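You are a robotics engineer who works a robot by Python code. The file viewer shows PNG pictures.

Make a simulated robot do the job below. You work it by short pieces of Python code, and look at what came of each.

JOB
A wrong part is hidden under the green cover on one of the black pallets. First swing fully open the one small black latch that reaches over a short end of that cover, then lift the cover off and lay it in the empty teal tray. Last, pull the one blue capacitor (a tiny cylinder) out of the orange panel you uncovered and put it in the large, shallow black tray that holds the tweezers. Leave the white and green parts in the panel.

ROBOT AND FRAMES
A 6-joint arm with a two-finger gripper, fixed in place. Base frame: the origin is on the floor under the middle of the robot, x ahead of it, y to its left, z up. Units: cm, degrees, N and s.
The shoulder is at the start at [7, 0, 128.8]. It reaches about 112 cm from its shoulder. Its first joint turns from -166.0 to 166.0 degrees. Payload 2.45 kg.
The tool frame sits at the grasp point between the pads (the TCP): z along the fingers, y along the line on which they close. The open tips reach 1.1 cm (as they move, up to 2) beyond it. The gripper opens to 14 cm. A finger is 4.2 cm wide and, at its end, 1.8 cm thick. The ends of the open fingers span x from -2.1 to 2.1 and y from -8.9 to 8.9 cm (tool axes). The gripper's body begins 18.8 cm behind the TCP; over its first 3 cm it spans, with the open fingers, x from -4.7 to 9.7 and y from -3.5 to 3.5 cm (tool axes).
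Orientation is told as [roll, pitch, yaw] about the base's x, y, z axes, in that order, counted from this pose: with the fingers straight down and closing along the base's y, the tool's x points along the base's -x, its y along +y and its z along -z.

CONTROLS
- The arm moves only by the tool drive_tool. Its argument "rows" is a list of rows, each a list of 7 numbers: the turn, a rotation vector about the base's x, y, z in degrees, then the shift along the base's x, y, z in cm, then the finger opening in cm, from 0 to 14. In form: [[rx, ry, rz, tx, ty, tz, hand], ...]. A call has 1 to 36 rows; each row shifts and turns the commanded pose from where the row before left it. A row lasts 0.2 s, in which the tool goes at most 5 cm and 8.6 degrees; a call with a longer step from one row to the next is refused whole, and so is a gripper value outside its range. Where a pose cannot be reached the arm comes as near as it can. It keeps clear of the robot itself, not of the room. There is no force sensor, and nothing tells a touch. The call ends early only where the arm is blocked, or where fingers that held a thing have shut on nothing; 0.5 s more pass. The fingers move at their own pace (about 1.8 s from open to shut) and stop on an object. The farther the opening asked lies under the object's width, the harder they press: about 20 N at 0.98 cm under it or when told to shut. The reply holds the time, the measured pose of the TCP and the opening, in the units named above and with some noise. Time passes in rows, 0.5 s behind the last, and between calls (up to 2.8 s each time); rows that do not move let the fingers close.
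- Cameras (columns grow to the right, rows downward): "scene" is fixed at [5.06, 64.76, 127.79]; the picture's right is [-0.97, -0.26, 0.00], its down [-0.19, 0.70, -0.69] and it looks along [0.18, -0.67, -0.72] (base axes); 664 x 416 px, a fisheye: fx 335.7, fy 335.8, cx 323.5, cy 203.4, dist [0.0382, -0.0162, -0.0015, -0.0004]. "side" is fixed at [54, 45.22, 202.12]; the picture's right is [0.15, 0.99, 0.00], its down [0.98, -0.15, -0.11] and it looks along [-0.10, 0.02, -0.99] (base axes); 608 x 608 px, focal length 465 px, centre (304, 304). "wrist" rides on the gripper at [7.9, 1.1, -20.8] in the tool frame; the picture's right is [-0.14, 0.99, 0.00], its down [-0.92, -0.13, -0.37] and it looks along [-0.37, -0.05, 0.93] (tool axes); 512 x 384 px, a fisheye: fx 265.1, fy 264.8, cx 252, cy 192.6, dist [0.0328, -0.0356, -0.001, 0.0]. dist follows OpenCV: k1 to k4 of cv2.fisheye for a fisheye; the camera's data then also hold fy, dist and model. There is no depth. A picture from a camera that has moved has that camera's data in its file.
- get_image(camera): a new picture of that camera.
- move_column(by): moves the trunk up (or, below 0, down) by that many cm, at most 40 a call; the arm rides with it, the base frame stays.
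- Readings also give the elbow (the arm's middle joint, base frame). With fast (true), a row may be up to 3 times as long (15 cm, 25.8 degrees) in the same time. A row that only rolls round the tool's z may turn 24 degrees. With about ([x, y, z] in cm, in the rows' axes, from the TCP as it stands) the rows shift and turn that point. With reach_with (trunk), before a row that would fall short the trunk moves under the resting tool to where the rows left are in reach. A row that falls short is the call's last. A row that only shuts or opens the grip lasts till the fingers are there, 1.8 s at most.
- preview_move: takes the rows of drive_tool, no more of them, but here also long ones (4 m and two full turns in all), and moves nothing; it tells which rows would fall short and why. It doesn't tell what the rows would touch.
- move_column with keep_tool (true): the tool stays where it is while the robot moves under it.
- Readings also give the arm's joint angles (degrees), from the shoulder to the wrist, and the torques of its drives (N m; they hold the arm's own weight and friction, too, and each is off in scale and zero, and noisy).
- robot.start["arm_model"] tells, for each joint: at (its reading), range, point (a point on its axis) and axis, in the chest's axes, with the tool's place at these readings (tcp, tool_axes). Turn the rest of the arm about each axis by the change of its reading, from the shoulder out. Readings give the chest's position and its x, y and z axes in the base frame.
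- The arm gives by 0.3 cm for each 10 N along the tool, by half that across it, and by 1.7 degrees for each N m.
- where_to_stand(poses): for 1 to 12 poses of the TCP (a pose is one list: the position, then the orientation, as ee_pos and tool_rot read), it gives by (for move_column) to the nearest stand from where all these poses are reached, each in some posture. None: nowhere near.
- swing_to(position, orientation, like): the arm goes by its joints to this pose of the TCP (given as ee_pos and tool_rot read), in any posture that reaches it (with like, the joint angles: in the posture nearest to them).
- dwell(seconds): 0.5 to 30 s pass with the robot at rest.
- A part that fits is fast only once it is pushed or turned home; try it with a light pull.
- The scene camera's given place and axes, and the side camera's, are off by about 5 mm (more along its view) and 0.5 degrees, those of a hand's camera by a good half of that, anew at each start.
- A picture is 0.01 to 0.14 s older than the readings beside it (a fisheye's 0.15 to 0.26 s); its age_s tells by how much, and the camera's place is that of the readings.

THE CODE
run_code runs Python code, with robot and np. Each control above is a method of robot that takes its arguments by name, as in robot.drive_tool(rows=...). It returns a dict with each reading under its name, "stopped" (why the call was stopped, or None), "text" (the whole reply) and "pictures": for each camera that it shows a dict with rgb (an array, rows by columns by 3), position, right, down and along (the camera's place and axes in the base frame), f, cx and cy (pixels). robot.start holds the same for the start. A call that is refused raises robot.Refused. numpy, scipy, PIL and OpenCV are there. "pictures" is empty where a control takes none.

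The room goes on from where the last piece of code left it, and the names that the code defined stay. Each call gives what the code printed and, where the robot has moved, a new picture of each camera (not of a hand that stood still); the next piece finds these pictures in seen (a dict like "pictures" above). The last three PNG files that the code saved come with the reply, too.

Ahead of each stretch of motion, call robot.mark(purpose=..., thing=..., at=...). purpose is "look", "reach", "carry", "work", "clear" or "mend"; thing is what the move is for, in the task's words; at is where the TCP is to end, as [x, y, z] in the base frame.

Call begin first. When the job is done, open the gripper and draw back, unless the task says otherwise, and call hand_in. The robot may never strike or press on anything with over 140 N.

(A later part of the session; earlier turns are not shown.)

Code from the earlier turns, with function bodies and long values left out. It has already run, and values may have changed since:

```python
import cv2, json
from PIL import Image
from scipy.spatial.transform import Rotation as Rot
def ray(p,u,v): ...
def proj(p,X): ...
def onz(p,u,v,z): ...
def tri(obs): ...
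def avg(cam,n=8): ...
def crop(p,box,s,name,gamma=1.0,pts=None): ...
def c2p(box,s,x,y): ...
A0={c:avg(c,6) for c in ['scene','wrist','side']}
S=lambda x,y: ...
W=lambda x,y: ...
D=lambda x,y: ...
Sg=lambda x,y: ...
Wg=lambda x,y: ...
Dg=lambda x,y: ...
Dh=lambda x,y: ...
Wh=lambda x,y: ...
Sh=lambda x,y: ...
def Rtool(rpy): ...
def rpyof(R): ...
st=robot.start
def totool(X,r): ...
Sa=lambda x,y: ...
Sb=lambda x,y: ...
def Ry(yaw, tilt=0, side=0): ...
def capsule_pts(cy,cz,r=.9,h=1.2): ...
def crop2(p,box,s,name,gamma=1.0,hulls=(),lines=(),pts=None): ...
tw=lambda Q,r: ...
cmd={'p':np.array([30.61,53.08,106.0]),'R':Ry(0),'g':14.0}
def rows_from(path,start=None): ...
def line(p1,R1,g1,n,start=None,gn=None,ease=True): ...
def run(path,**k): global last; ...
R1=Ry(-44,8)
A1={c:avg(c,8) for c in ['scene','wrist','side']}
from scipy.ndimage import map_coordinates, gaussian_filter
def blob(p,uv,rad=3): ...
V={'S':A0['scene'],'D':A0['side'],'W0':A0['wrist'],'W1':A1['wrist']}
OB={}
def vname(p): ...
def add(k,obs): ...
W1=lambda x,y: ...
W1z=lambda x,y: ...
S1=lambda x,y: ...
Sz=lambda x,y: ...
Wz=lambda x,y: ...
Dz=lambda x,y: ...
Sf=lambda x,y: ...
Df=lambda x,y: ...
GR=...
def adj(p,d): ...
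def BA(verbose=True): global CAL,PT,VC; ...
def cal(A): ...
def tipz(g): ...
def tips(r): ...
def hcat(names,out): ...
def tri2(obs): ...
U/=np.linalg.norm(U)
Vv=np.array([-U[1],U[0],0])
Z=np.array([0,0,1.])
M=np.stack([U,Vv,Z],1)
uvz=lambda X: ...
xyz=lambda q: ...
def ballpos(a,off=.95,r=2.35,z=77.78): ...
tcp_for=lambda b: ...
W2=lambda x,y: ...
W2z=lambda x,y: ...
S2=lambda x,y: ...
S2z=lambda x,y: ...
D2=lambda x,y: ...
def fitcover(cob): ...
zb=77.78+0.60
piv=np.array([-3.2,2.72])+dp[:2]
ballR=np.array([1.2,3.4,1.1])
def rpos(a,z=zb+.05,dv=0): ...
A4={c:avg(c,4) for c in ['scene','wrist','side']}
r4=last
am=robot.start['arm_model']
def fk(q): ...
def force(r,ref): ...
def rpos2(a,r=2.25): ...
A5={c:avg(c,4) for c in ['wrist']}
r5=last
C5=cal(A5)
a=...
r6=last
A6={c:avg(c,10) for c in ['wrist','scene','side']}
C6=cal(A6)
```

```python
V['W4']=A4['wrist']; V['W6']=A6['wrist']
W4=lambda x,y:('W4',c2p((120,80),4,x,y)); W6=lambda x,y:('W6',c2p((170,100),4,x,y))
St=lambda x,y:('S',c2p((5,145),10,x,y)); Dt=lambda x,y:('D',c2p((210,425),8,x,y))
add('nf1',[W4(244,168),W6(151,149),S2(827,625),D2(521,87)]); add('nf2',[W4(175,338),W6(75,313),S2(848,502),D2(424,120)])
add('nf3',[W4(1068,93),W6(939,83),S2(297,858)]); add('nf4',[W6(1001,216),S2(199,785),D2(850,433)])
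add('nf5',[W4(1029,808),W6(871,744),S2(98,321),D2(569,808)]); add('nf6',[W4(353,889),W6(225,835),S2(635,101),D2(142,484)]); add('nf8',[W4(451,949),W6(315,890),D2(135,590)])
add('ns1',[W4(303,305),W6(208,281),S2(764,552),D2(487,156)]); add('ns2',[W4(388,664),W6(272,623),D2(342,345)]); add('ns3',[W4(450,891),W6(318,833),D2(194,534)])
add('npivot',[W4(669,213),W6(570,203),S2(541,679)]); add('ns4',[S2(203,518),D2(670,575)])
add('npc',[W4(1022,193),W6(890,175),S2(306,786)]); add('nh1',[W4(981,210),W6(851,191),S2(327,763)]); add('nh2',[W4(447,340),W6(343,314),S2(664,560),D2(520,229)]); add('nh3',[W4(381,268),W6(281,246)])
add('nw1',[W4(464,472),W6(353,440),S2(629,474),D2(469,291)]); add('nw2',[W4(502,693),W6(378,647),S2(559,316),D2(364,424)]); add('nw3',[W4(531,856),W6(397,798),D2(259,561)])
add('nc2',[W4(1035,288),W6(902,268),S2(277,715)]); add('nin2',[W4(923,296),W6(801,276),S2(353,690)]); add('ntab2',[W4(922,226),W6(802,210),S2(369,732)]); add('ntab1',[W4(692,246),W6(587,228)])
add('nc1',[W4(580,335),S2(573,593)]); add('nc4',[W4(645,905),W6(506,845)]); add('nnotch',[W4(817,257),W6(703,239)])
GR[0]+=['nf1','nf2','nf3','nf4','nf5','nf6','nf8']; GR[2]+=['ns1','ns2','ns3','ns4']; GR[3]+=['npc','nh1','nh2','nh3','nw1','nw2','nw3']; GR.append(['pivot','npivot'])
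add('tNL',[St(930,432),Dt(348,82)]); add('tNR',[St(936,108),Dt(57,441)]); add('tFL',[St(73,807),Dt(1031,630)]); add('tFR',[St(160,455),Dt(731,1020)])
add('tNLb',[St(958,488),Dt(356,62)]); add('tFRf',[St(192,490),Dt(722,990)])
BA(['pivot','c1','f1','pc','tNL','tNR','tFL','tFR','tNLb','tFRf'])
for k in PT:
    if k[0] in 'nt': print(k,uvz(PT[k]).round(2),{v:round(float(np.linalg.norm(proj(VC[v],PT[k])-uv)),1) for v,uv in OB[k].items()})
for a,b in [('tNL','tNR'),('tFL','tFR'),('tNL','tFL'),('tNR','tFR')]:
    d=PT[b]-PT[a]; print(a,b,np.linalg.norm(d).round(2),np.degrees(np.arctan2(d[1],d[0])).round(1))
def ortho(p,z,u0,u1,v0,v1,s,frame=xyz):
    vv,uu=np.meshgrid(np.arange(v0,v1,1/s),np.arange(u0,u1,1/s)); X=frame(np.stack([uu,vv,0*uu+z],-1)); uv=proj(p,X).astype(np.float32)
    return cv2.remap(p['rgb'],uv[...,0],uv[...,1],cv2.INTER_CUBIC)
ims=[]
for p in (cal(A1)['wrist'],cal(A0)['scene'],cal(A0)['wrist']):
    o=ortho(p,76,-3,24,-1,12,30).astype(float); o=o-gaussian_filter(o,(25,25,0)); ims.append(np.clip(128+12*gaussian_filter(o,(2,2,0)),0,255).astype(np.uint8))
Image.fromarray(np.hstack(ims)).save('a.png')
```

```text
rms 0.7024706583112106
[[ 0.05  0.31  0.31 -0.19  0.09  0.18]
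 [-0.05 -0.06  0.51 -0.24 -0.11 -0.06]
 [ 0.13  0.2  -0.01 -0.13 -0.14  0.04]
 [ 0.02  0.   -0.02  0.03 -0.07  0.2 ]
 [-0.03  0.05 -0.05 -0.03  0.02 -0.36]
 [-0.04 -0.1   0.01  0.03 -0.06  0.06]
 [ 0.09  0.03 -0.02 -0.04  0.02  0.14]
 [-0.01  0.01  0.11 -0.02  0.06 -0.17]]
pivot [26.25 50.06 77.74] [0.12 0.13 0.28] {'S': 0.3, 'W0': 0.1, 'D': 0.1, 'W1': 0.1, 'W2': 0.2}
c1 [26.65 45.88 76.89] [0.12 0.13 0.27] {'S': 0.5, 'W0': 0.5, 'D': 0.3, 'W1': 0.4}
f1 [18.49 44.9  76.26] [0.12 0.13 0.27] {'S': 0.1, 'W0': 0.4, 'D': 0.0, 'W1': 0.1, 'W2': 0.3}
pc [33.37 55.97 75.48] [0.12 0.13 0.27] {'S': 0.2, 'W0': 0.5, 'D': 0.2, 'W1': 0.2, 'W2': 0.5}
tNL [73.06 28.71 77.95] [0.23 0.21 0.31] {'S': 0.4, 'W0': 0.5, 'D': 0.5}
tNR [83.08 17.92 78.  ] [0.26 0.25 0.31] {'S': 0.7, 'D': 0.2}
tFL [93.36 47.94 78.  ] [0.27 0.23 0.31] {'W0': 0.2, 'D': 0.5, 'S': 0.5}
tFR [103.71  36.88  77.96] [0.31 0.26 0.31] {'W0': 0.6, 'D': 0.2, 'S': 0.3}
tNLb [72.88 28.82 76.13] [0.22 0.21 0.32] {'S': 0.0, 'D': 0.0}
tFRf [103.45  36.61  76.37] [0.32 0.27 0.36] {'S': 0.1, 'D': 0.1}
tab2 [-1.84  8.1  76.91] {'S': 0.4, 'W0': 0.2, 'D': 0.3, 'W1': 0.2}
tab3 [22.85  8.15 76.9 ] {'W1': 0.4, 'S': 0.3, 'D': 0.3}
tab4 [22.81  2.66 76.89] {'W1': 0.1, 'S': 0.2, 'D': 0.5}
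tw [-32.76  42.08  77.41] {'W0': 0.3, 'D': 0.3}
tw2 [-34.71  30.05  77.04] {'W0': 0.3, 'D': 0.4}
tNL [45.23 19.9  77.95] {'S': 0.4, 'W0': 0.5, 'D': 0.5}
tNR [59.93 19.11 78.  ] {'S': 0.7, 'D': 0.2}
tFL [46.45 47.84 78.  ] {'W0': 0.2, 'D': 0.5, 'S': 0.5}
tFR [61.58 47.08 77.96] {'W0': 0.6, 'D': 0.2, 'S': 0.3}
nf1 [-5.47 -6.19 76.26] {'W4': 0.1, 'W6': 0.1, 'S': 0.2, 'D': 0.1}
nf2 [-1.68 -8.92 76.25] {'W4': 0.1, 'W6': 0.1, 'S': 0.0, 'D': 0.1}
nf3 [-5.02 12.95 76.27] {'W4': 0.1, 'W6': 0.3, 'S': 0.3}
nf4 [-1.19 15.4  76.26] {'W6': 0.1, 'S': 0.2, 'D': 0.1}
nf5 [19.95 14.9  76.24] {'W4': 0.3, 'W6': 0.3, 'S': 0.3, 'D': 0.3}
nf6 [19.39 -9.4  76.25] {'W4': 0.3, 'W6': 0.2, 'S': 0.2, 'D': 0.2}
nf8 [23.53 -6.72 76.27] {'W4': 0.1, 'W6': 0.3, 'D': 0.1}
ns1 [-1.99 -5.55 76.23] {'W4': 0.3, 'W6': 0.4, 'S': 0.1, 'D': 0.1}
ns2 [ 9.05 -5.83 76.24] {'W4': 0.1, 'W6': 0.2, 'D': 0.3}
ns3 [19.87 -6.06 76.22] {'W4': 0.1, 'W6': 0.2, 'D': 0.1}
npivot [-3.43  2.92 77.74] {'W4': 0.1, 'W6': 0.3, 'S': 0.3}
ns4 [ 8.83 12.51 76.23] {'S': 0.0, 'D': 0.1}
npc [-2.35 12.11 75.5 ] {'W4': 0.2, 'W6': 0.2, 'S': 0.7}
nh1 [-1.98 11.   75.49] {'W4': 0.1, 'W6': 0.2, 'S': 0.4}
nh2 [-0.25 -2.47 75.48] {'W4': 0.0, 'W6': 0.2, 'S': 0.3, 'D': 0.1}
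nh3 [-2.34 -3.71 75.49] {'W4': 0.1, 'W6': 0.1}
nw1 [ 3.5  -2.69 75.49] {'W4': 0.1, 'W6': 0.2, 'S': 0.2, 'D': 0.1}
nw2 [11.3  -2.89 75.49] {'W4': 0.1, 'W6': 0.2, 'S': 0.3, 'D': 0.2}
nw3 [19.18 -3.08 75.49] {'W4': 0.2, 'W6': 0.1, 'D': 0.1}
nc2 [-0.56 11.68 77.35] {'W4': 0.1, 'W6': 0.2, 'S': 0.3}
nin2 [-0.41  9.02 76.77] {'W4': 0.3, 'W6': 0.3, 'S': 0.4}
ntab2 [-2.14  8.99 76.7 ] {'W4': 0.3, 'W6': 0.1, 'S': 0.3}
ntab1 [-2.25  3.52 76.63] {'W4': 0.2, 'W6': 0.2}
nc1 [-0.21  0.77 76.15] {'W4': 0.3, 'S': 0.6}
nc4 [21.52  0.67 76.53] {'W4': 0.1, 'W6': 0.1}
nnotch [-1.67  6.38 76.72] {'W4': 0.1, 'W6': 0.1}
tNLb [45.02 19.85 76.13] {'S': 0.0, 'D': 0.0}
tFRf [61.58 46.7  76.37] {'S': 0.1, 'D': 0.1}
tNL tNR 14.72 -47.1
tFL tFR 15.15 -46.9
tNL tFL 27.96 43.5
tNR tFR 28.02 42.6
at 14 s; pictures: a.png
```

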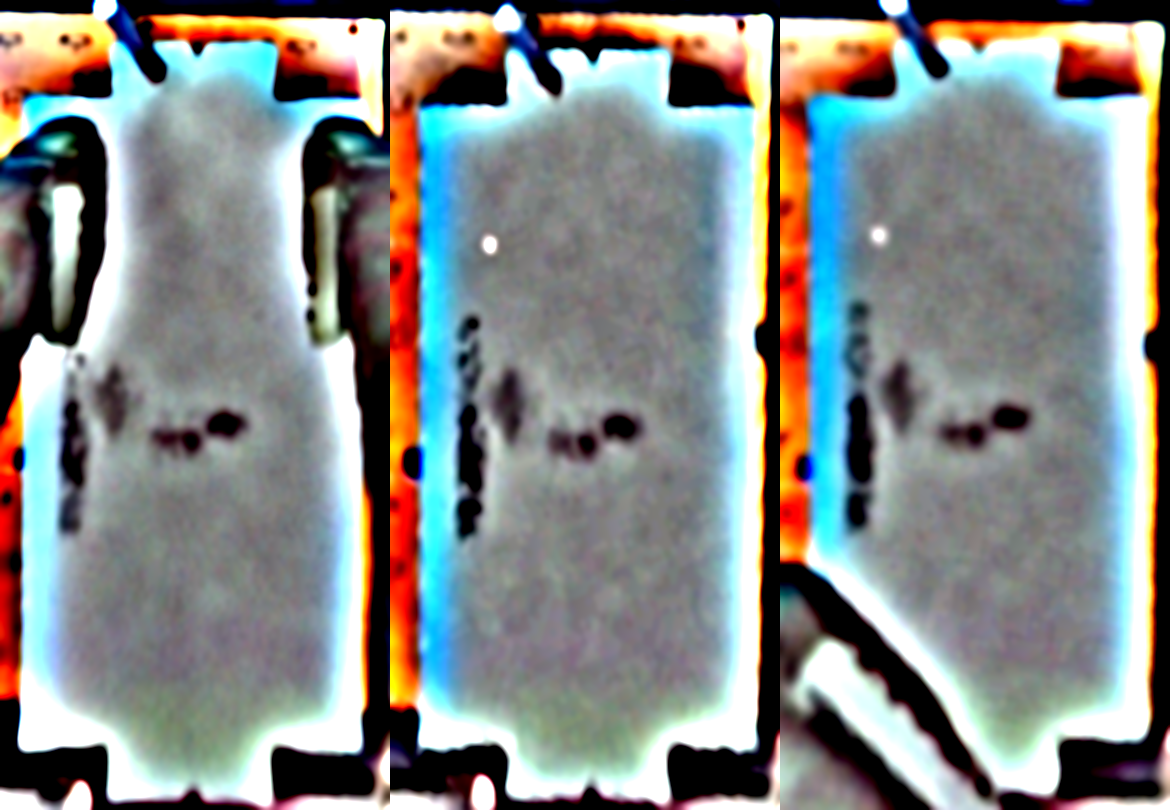

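```python
Sbin=lambda x,y:('S',c2p((50,235),6,x,y))
print('bin',[(uvz(X).round(1),e) for X,e in [tri2([Sbin(252,1005),('W1',np.array([438,77])),Dh(518,565)]),tri2([Sbin(90,155),Wg(446,450)]),tri2([Sbin(403,388),Wg(448,240)])]])
for px in [(283,425),(375,300)]:
    print([(z,onz(VC['D'],*px,z).round(0)[:2].tolist(),proj(VC['S'],onz(VC['D'],*px,z)).round(0).tolist()) for z in (115,120,125,130,140)])
cob={k:list(OB['n'+k].items()) for k in ['c1','c2','in2','tab2','c4']}
crop(A6['side'],(230,235,345,350),9,'a.png',0.8); crop(A6['scene'],(125,215,235,355),8,'b.png',0.8)
Tc=fitcover(cob)
X,e=tri2([Wg(752,92),Sb(425,830)]); print('back corner',totool(X,st),e)
TC=np.mean([PT[k] for k in ['tNL','tNR','tFL','tFR']],0); TD=np.array([np.cos(np.radians(43)),np.sin(np.radians(43)),0]); TN=np.cross(Z,TD)
for off in (-1,2.5):
  for tilt in (15,18,21,24,27,30):
    p=TC-off*TD; p[2]=79.5
    t=robot.preview_move(rows=rows_from([(np.array([38,42,88.]),Ry(-44,tilt),5),(p+8*Z,Ry(43,tilt),5),(p,Ry(43,tilt),5)]))['text']
    w=p-32*Ry(43,tilt)[:,2]-[7,0,128.8]
    print(off,tilt,np.linalg.norm(w).round(1),np.linalg.norm(w+9.5*Z).round(1),t[:250])
```

```text
bin [(array([-7.9, 25.6, 81.2]), [array([ 0.5, -0.7]), array([ 0.2, -0.5]), array([0.4, 0.1])]), (array([22.8, 28. , 80.3]), [array([ 0.4, -0.1]), array([0.3, 0.2])]), (array([ 8.7, 17.6, 80. ]), [array([ 0.2, -0.1]), array([0.2, 0.1])])]
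[(115, [66.0, 39.0], [6.0, 79.0]), (120, [66.0, 40.0], [-4.0, 54.0]), (125, [65.0, 40.0], [-13.0, 28.0]), (130, [64.0, 40.0], [-22.0, 1.0]), (140, [63.0, 41.0], [-33.0, -55.0])]
[(115, [46.0, 60.0], [-51.0, 176.0]), (120, [47.0, 59.0], [-69.0, 134.0]), (125, [47.0, 58.0], [-83.0, 89.0]), (130, [48.0, 57.0], [-93.0, 43.0]), (140, [48.0, 55.0], [-94.0, -42.0])]
cover move [-0.45  0.79  0.25  2.25 -1.11  0.01] rms 0.35 sd [0.03 0.02 0.04 0.41 0.21 0.09]
c1 [-0.51  0.76 76.72]
c2 [-0.49 11.72 77.18]
c3 [20.57 11.74 77.57]
c4 [20.64  0.66 77.14]
back corner [ 1.29219431  9.11756971 -1.01395927] [array([0.5, 0.2]), array([ 0.5, -0.1])]
-1 15 83.0 81.4 would fall short: row 2, 3 (row 2: the arm is stretched; short by 1.3 cm and 2.0 degrees; no clear posture reaches the last pose from here; it does with the tool turned by [20.0, -22.0, 0.0] degrees about the base axes; with reach_with the robot look
-1 18 81.7 80.0 would fall short: row 3 (row 3: the arm is stretched; short by 6.0 cm and 0.0 degrees; no clear posture reaches the last pose from here; it does with the tool turned by [20.0, -22.0, 0.0] degrees about the base axes; with reach_with the robot looks f
-1 21 80.4 78.6 every row is in reach
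-1 24 79.2 77.3 every row is in reach
-1 27 78.0 76.1 every row is in reach
-1 30 77.0 74.9 every row is in reach
2.5 15 79.9 78.2 every row is in reach
2.5 18 78.6 76.8 every row is in reach
2.5 21 77.3 75.5 every row is in reach
2.5 24 76.1 74.2 every row is in reach
2.5 27 75.0 72.9 every row is in reach
2.5 30 74.0 71.8 would fall short: row 2, 3 (row 2: the arm can't take that pose from this posture; short by 10.7 cm and 19.0 degrees; another posture of the arm reaches the last pose; with reach_with the robot looks for a place from which the rows are in reach)
at 14 s; pictures: scene, wrist, side, a.png, b.png
```

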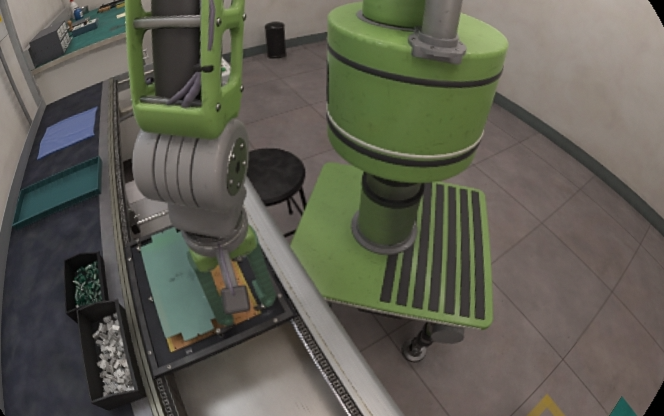

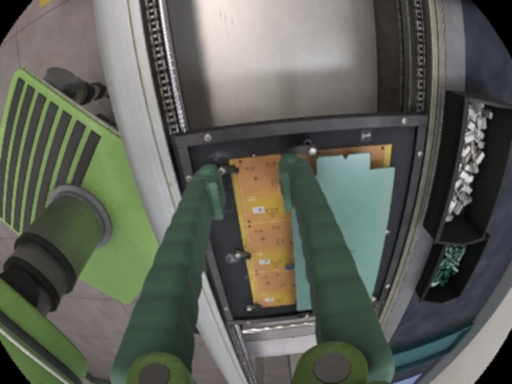

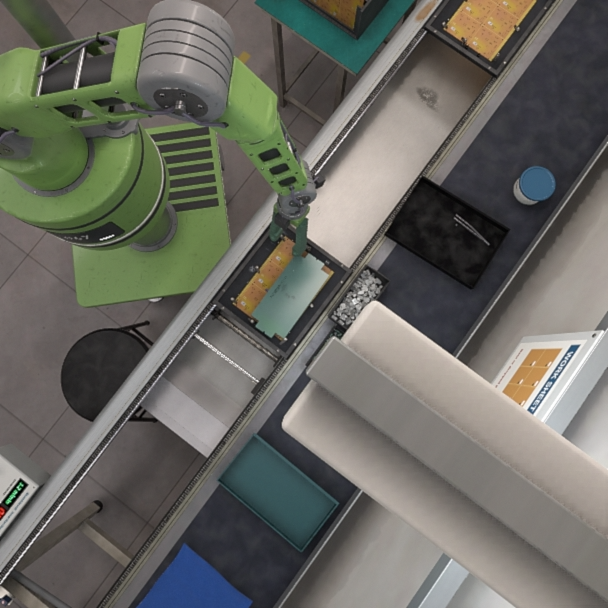

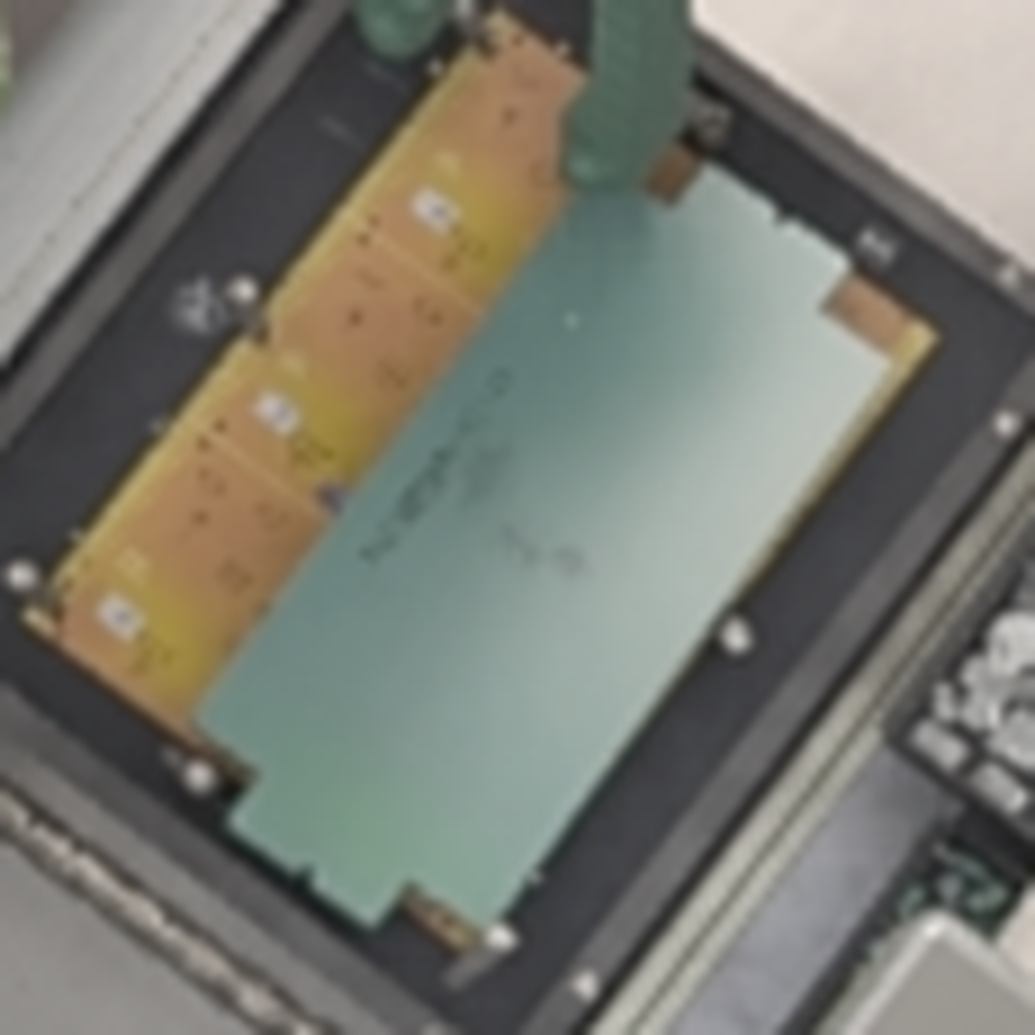

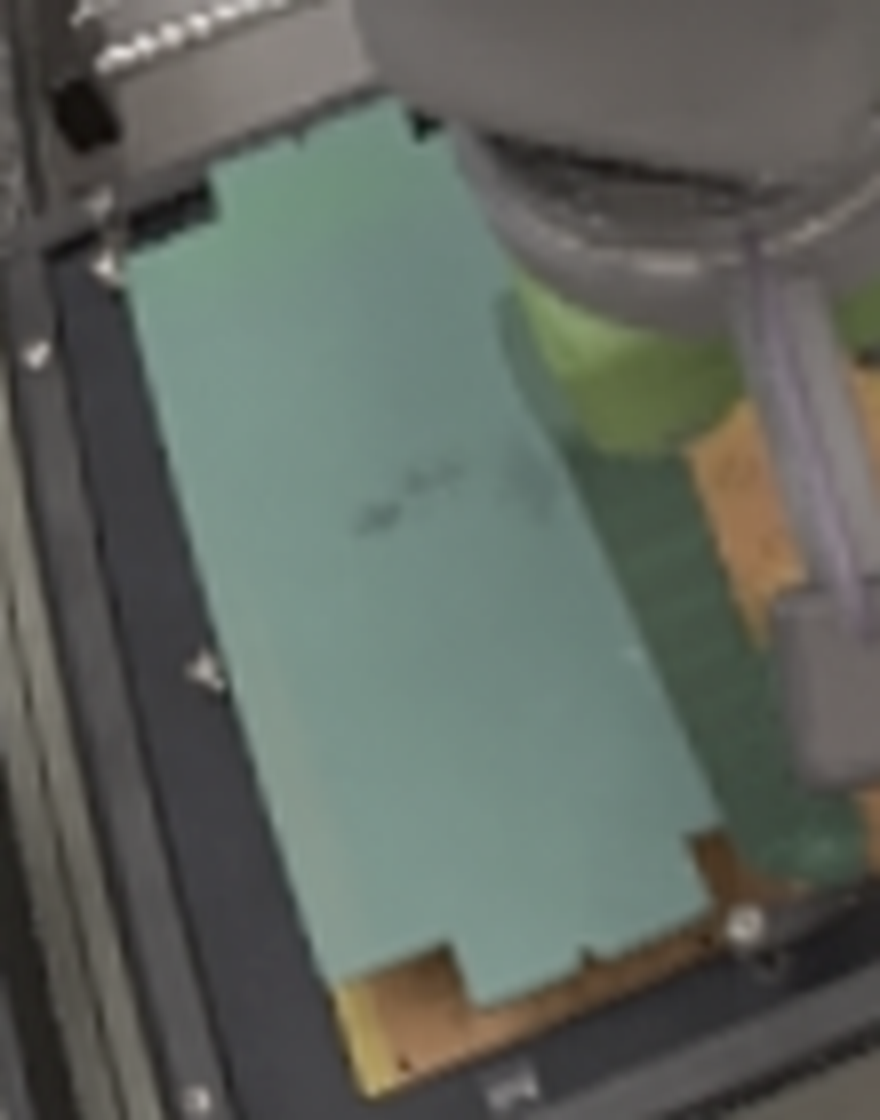

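```python
from scipy.interpolate import CubicSpline, PchipInterpolator
from scipy.spatial.transform import Slerp
def bez(P,t):
    P=[np.array(p,float) for p in P]
    while len(P)>1: P=[a+(b-a)*t for a,b in zip(P,P[1:])]
    return P[0]
sm=lambda t:(lambda x:x*x*(3-2*x))(min(1,max(0,t)))
def slerp(Ra,Rb,t): return Rot.from_rotvec(Rot.from_matrix(Rb@Ra.T).as_rotvec()*t).as_matrix()@Ra
Rg=Rot.from_rotvec(U*2.0,degrees=True).as_matrix()@Ry(-44.1,21)
pg=xyz([7.9,6.2,78.45]); q0=uvz(cmd['p']); print(q0,(Rg[:,1]@M).round(3))
n=14; path=[]
for i in range(1,n+1):
    t=sm(i/n)
    q=bez([q0,q0+[1.8,0,3],[5,4,86],[7.9,6.2,83],[7.9,6.2,81],uvz(pg)],t)
    path.append((xyz(q),slerp(R1,Rg,sm((i-2)/8)),5.0 if i<2 else 12.5))
print(np.array([uvz(p[0]) for p in path]).round(1))
print(robot.preview_move(rows=rows_from(path))['text'])
robot.mark(purpose='reach',thing='green cover',at=[float(x) for x in pg])
run(path)
A7={c:avg(c,6) for c in ['wrist','scene','side']}; r7=last; C7=cal(A7)
print(A7['wrist']['position']-Rg@[7.9,1.1,-20.8])
crop2(C7['wrist'],(110,30,410,290),4,'a.png',.8,tips(r7))
crop2(C7['scene'],(110,195,310,385),5,'b.png',.8,tips(r7))
crop2(C7['side'],(220,225,355,360),7,'c.png',.8,tips(r7))
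```

```text
[-1.85489039 -2.86109116 79.6863026 ] [0.001 0.999 0.035]
[[-1.7 -2.8 79.9]
 [-1.3 -2.7 80.5]
 [-0.4 -2.1 81.4]
 [ 0.8 -1.  82.4]
 [ 2.4  0.6 83.1]
 [ 4.   2.3 83.5]
 [ 5.4  3.8 83.3]
 [ 6.6  5.  82.7]
 [ 7.3  5.7 81.8]
 [ 7.7  6.  80.8]
 [ 7.9  6.2 79.9]
 [ 7.9  6.2 79.1]
 [ 7.9  6.2 78.6]
 [ 7.9  6.2 78.4]]
every row is in reach
None | cmd [36.71 44.82 78.45] [  2.1 -21.  -44.9]
time: 17.2
ee_pos: [36.69, 44.76, 78.33]
tool_rot: [2.2, -21.1, -44.9]
grip_width: 12.44
joint angles: [-68.3, 64.6, 0.0, 95.6, -39.6, 32.7, 148.7]
joint torques: [-0.89, -32.12, -0.74, -4.97, -0.32, 0.46, 0.14]
elbow: [21.46, 36.39, 143.01]
joints allow a turn about the tool's z of: [20.0, -320.0]
trunk travel left (down, up): [-9.8, 13.2]
chest position: [3.94, -0.06, 128.71]
chest axes: [[1.0, 0.0, 0.0], [0.0, 1.0, 0.0], [0.0, 0.0, 1.0]]
[36.73680135 44.99668843 78.2938992 ]
at 17 s; pictures: scene, wrist, side, a.png, b.png, c.png
```

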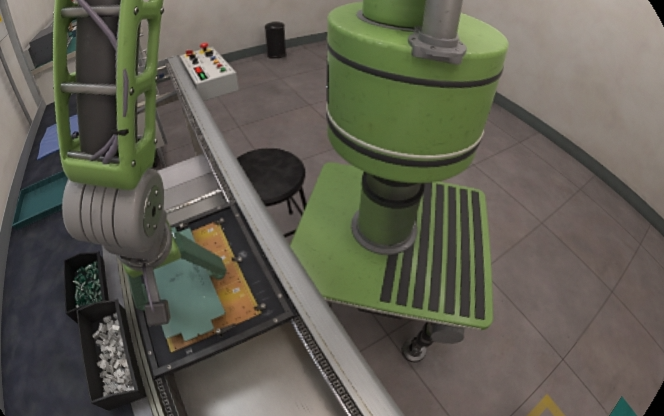

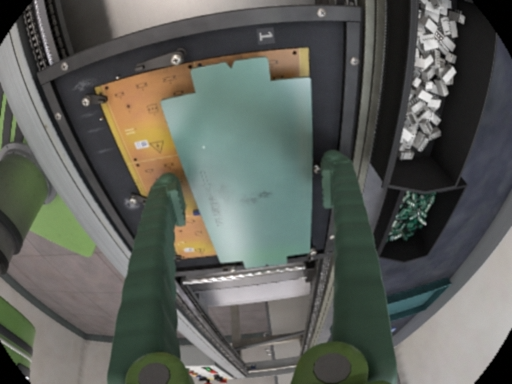

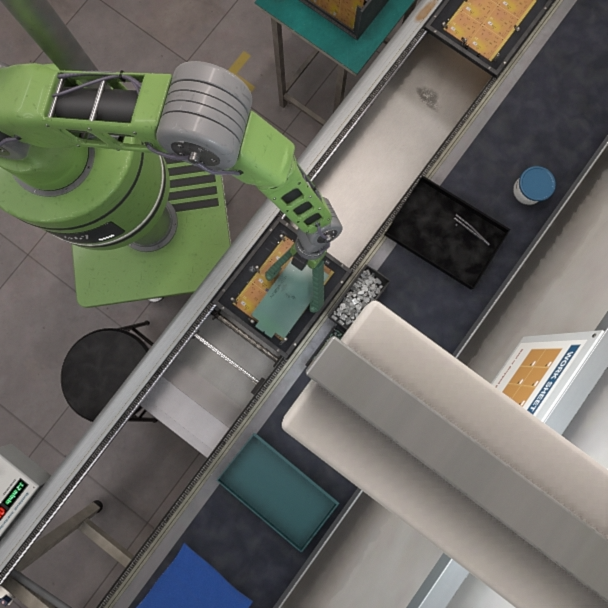

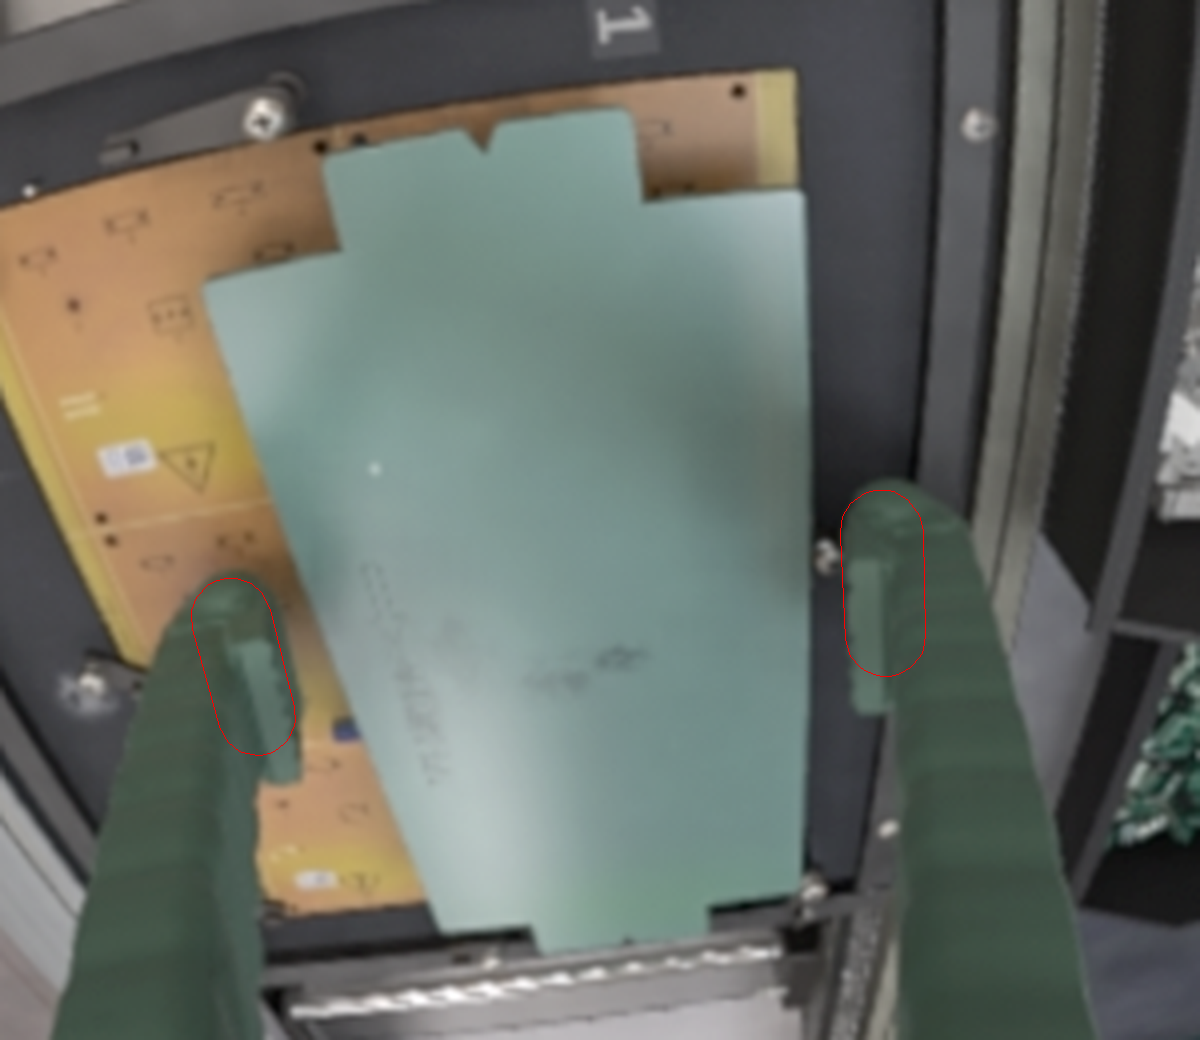

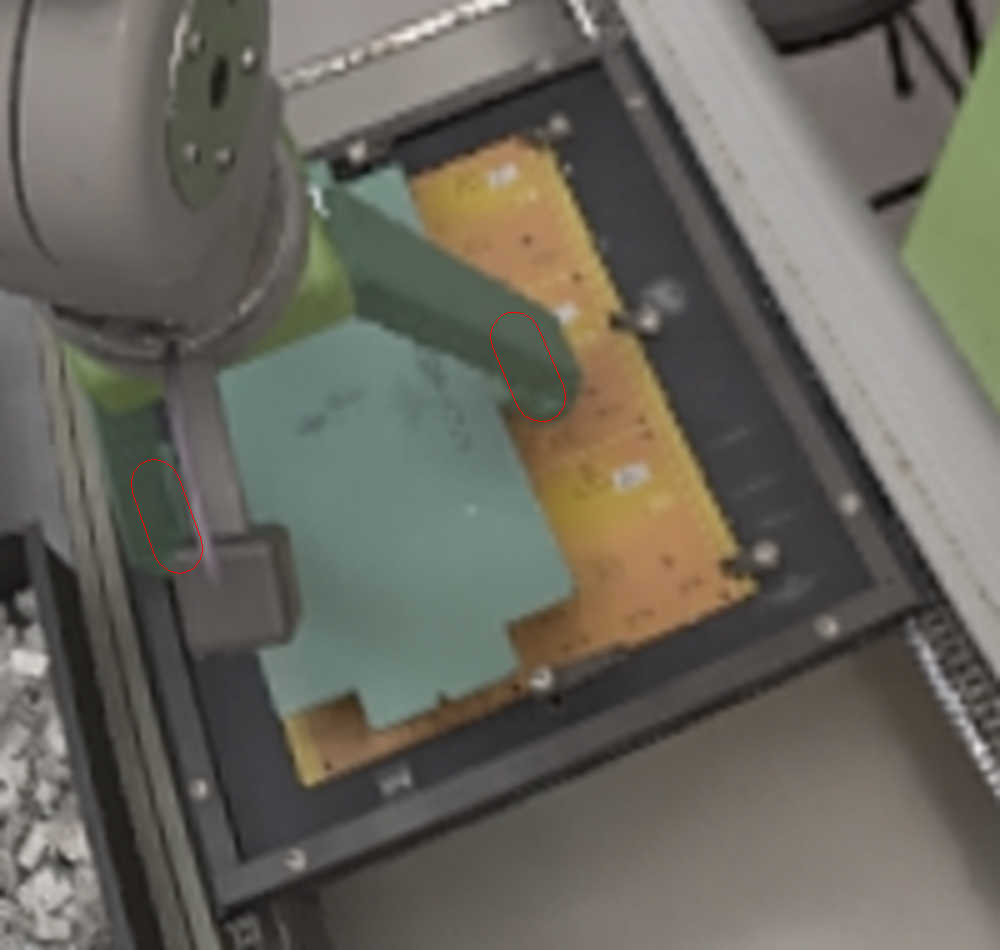

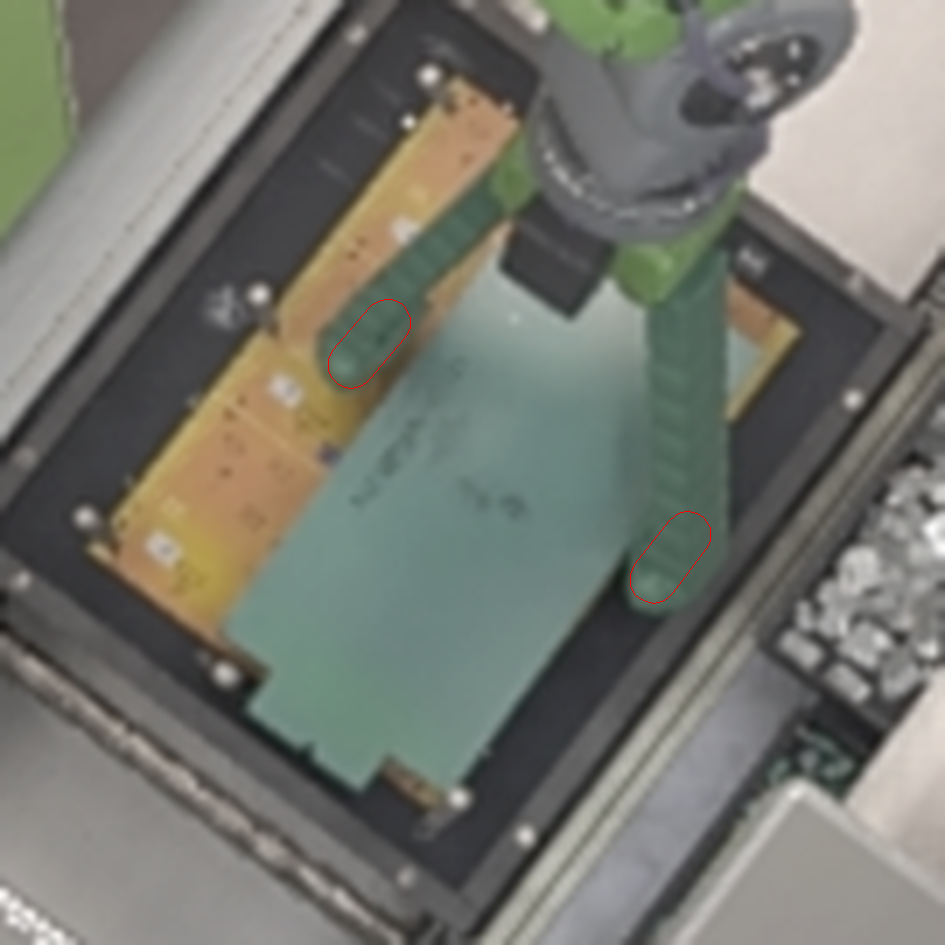

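```python
V['W7']=A7['wrist']; W7=lambda x,y:('W7',c2p((110,30),4,x,y))
for k,o in {'npivot':W7(263,118),'nf4':W7(978,124),'npc':W7(797,68),'nh1':W7(738,91),'nh2':W7(73,305),'nw1':W7(126,458),'nw3':W7(316,880),'ns2':W7(91,682),'ns4':W7(826,556),'nf5':W7(889,828),
 'nc1':W7(203,286),'nc2':W7(805,190),'nin2':W7(644,204),'ntab2':W7(633,108),'ntab1':W7(321,157),'nnotch':W7(486,155),'nc4':W7(441,935)}.items(): add(k,[o])
for k,uv in {'nf1':(64,66),'nf2':(58,116),'nf3':(321,13),'ns1':(86,102)}.items(): add(k,[('W7',blob(V['W7'],uv,4))])
add('nc3',[W7(803,893),('D',c2p((230,235),9,480,940)),('S',c2p((125,215),8,120,256))]); add('nc4',[('D',c2p((230,235),9,192,722)),S2(403,165)])
BA(['pivot','c1','f1','pc','nc1','nc2','nc3','nc4','ns4','tNL'])
Tc=fitcover({k:list(OB['n'+k].items()) for k in ['c1','c2','in2','tab2','c4','c3']})
print('sphere centres',[uvz(tw([1.2,s*7.14,tipz(12.44)-.9],r7)).round(2) for s in (-1,1)])
robot.mark(purpose='reach',thing='green cover',at=[float(x) for x in pg])
run([(pg,Rg,9.9)])
if 10.3<last['grip_width']<11.3:
    robot.mark(purpose='carry',thing='green cover',at=[float(x) for x in pg+4*Z])
    run(line(pg+4*Z,Rg,9.9,7))
A8={c:avg(c,4) for c in ['wrist','scene','side']}; r8=last; C8=cal(A8)
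crop2(C8['wrist'],(110,30,410,290),4,'a.png',.8,tips(r8))
crop2(C8['scene'],(110,195,310,385),5,'b.png',.8,tips(r8))
```

```text
rms 0.7480757374412088
[[ 0.06  0.35  0.4  -0.18  0.03  0.12]
 [ 0.01 -0.08  0.58 -0.27 -0.13 -0.14]
 [ 0.14  0.2   0.1  -0.12 -0.15 -0.02]
 [ 0.02  0.   -0.02  0.02 -0.06  0.17]
 [-0.02  0.03 -0.05 -0.03  0.04 -0.38]
 [-0.03 -0.12  0.01  0.03 -0.04  0.05]
 [ 0.09  0.02 -0.01 -0.02  0.04  0.14]
 [-0.01  0.01  0.11  0.    0.1  -0.17]
 [-0.02  0.02  0.   -0.04 -0.14  0.01]]
pivot [26.29 50.04 77.65] [0.11 0.12 0.22] {'S': 0.3, 'W0': 0.1, 'D': 0.1, 'W1': 0.1, 'W2': 0.2}
c1 [26.69 45.87 76.79] [0.11 0.12 0.22] {'S': 0.5, 'W0': 0.5, 'D': 0.3, 'W1': 0.4}
f1 [18.53 44.87 76.16] [0.12 0.12 0.22] {'S': 0.1, 'W0': 0.5, 'D': 0.1, 'W1': 0.1, 'W2': 0.3}
pc [33.4  55.96 75.38] [0.11 0.12 0.22] {'S': 0.2, 'W0': 0.5, 'D': 0.2, 'W1': 0.2, 'W2': 0.5}
tNL [73.14 28.75 77.85] [0.2  0.2  0.25] {'S': 0.4, 'W0': 0.5, 'D': 0.5}
ns4 [41.73 48.7  76.12] [0.13 0.13 0.22] {'S': 0.4, 'D': 0.3, 'W7': 0.3}
nc2 [34.54 54.63 77.16] [0.13 0.12 0.24] {'W4': 0.3, 'W6': 0.1, 'S': 0.2, 'W7': 0.2}
nc1 [26.97 46.68 76.62] [0.11 0.12 0.23] {'W4': 0.3, 'S': 0.9, 'W7': 0.4}
nc4 [41.95 32.1  77.12] [0.14 0.16 0.23] {'W4': 0.1, 'W6': 0.5, 'W7': 0.3, 'D': 0.8, 'S': 1.1}
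nc3 [49.8  40.   77.45] [0.14 0.15 0.23] {'W7': 0.4, 'D': 0.5, 'S': 0.4}
cover move [-0.44  0.79  0.25  2.34 -0.95  0.08] rms 0.44 sd [0.01 0.01 0.02 0.2  0.09 0.05]
c1 [-0.46  0.77 76.65]
c2 [-0.46 11.73 77.12]
c3 [20.6  11.8  77.45]
c4 [20.69  0.72 77.01]
sphere centres [array([ 6.96, -0.96, 77.23]), array([ 6.98, 13.31, 77.74])]
None | cmd [36.71 44.82 78.45] [  2.1 -21.  -44.9]
time: 18.2
ee_pos: [36.67, 44.77, 78.34]
tool_rot: [2.1, -21.2, -44.8]
grip_width: 11.03
joint angles: [-68.3, 64.6, 0.0, 95.6, -39.5, 32.8, 148.7]
joint torques: [-0.43, -31.64, -0.89, -5.54, -0.18, 0.62, 0.06]
elbow: [21.46, 36.39, 143.01]
joints allow a turn about the tool's z of: [20.0, -320.0]
trunk travel left (down, up): [-9.8, 13.2]
chest position: [3.94, -0.06, 128.71]
chest axes: [[1.0, 0.0, 0.0], [0.0, 1.0, 0.0], [0.0, 0.0, 1.0]]
None | cmd [36.71 44.82 82.45] [  2.1 -21.  -44.9]
time: 20.1
ee_pos: [36.77, 44.78, 82.52]
tool_rot: [2.2, -21.0, -44.8]
grip_width: 11.03
joint angles: [-68.2, 59.5, 0.0, 98.4, -37.3, 34.5, 145.9]
joint torques: [-0.66, -31.65, -0.66, -5.95, -0.46, 0.8, 0.15]
elbow: [20.98, 35.46, 146.33]
joints allow a turn about the tool's z of: [20.0, -320.0]
trunk travel left (down, up): [-9.8, 13.2]
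chest position: [3.94, -0.06, 128.71]
chest axes: [[1.0, 0.0, 0.0], [0.0, 1.0, 0.0], [0.0, 0.0, 1.0]]
at 20 s; pictures: scene, wrist, side, a.png, b.png
```

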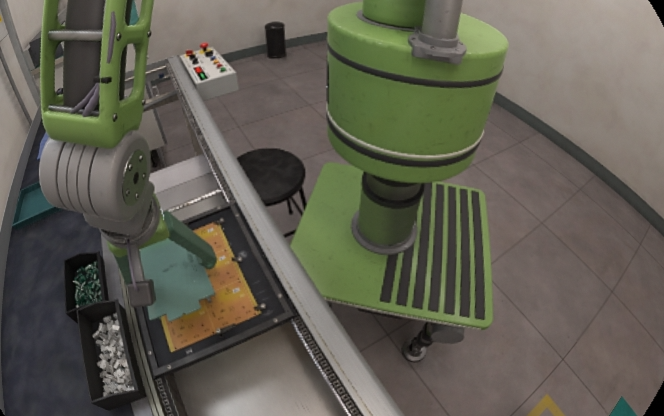

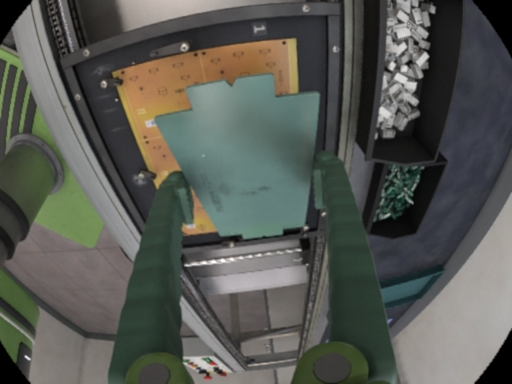

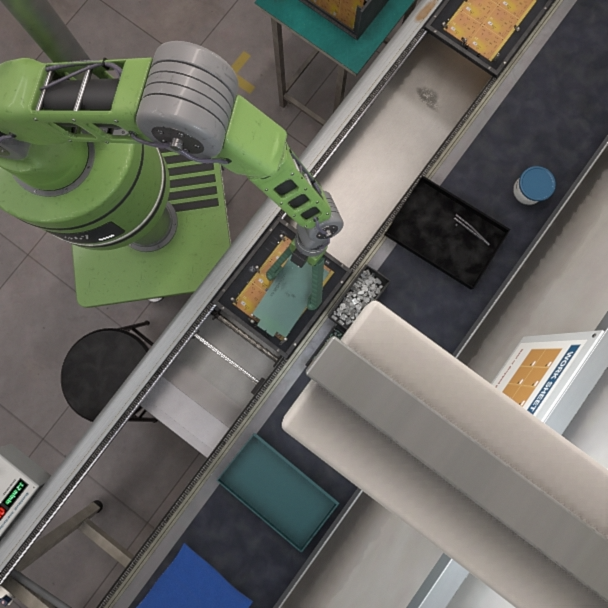

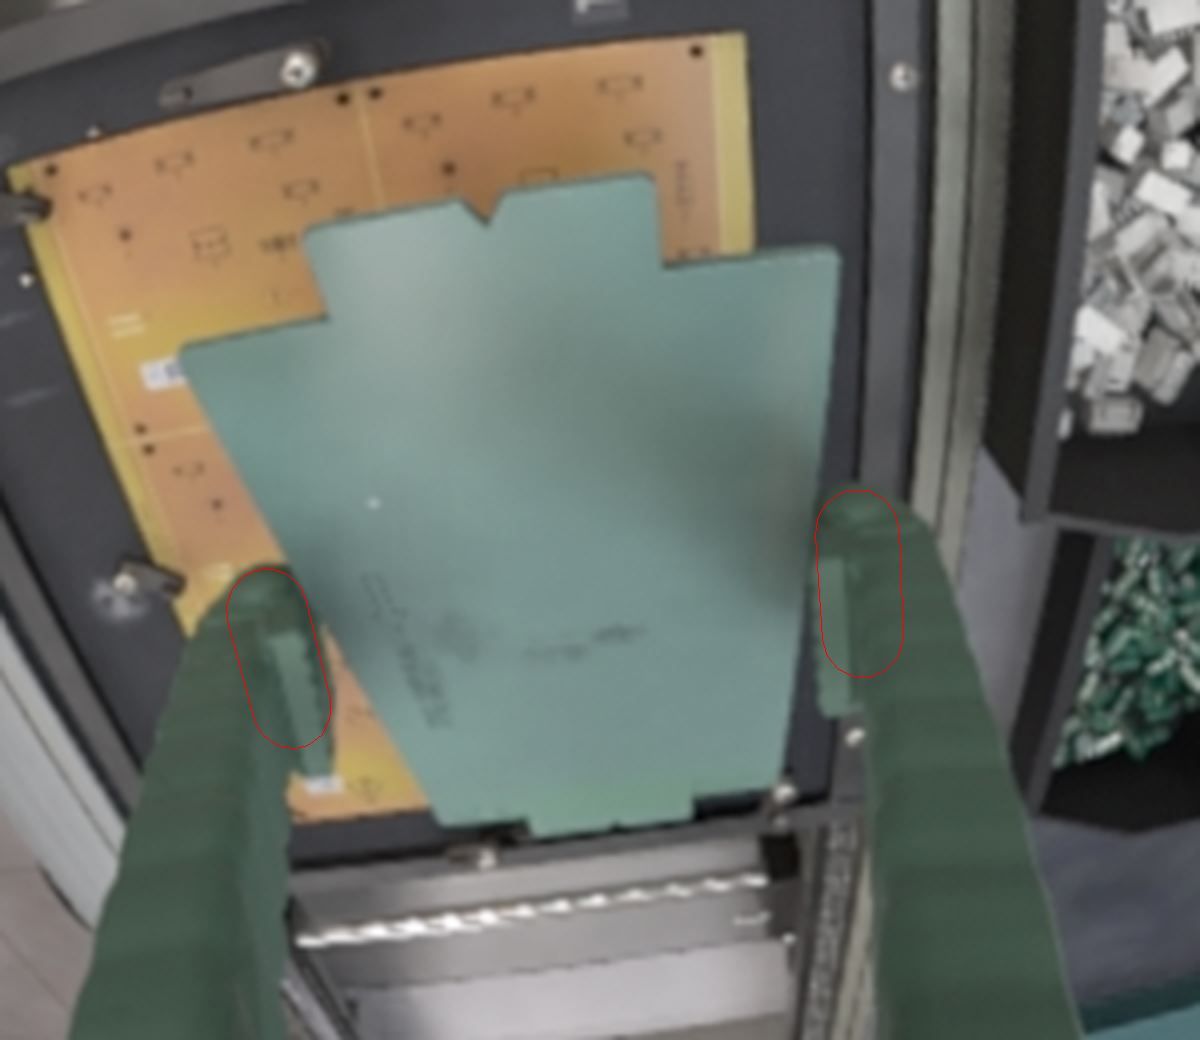

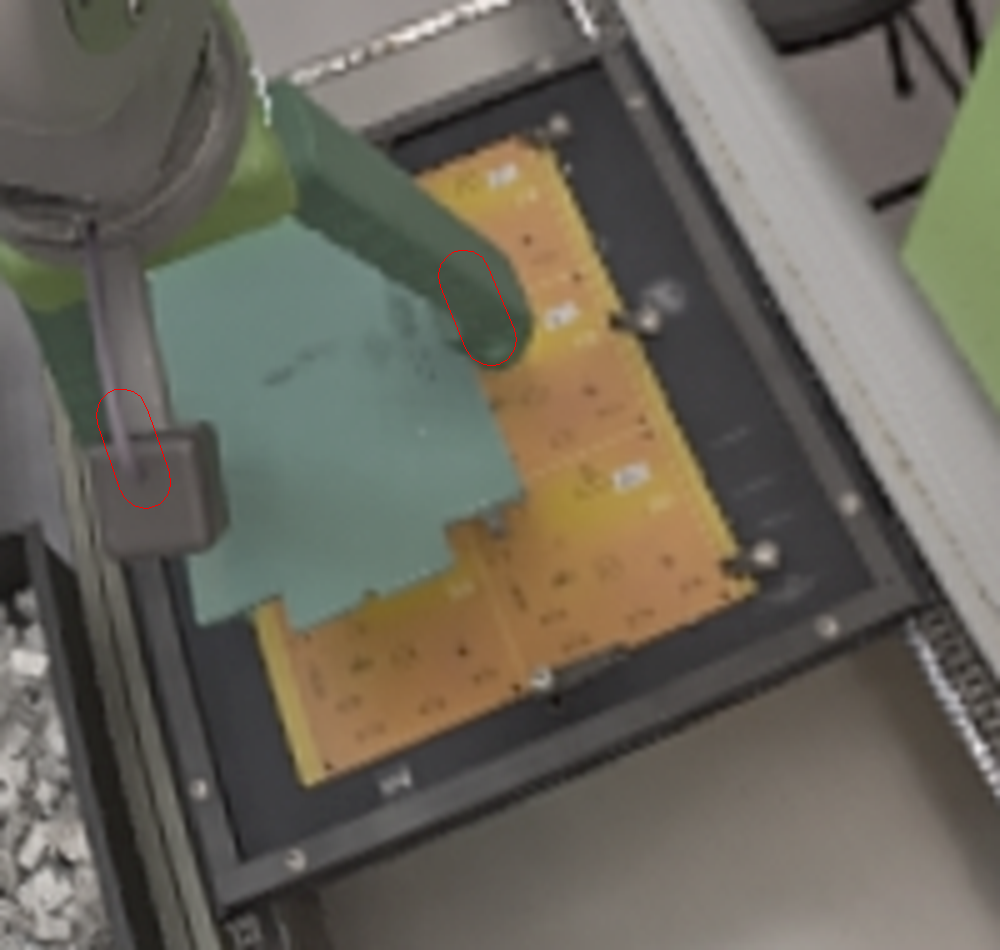

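```python
C8=cal(A8); W8=lambda x,y:(C8['wrist'],c2p((110,30),4,x,y))
cob8={'c1':[W8(177,355),S2(526,488)],'c2':[W8(841,251),S2(197,625)],'in1':[W8(327,322),S2(442,524)],'in2':[W8(662,271),S2(282,593)],'tab2':[W8(657,178),S2(295,630)],'c4':[W8(441,827)],'c3':[W8(778,786)],'in3':[W8(693,795)],'in4':[W8(526,817)],'tab4':[W8(533,839)],'dot':[W8(374,502),S2(421,431)]}
T8=fitcover(cob8)
for u in (6,6.5,7,7.5,8,8.5):
    X=PT['c1']+u*U+5.5*Vv-.1*Z; print(u,(totool(T8(X),r8)-totool(Tc(X),r7)).round(2),totool(T8(X),r8).round(2))
crop(A8['side'],(230,270,330,360),10,'a.png',0.7)
crop(A8['scene'],(140,270,230,340),11,'b.png',0.7)
crop(A8['wrist'],(200,200,330,260),8,'c.png',0.7)
```

```text
cover move [-0.43  0.79  3.54  1.75 16.21  0.42] rms 0.47 sd [0.02 0.01 0.02 0.15 0.07 0.05]
c1 [-0.03  0.66 83.11]
c2 [-0.04 11.62 83.46]
c3 [20.18 11.92 77.58]
c4 [20.29  0.84 77.22]
6 [-0.27 -0.09 -0.37] [ 2.49 -0.02  0.13]
6.5 [-0.2  -0.09 -0.24] [ 2.09 -0.02  0.43]
7 [-0.13 -0.1  -0.11] [ 1.7  -0.02  0.73]
7.5 [-0.06 -0.1   0.02] [ 1.3  -0.02  1.04]
8 [ 0.02 -0.1   0.15] [ 0.9  -0.02  1.34]
8.5 [ 0.09 -0.1   0.28] [ 0.5  -0.02  1.64]
at 20 s; pictures: a.png, b.png, c.png
```

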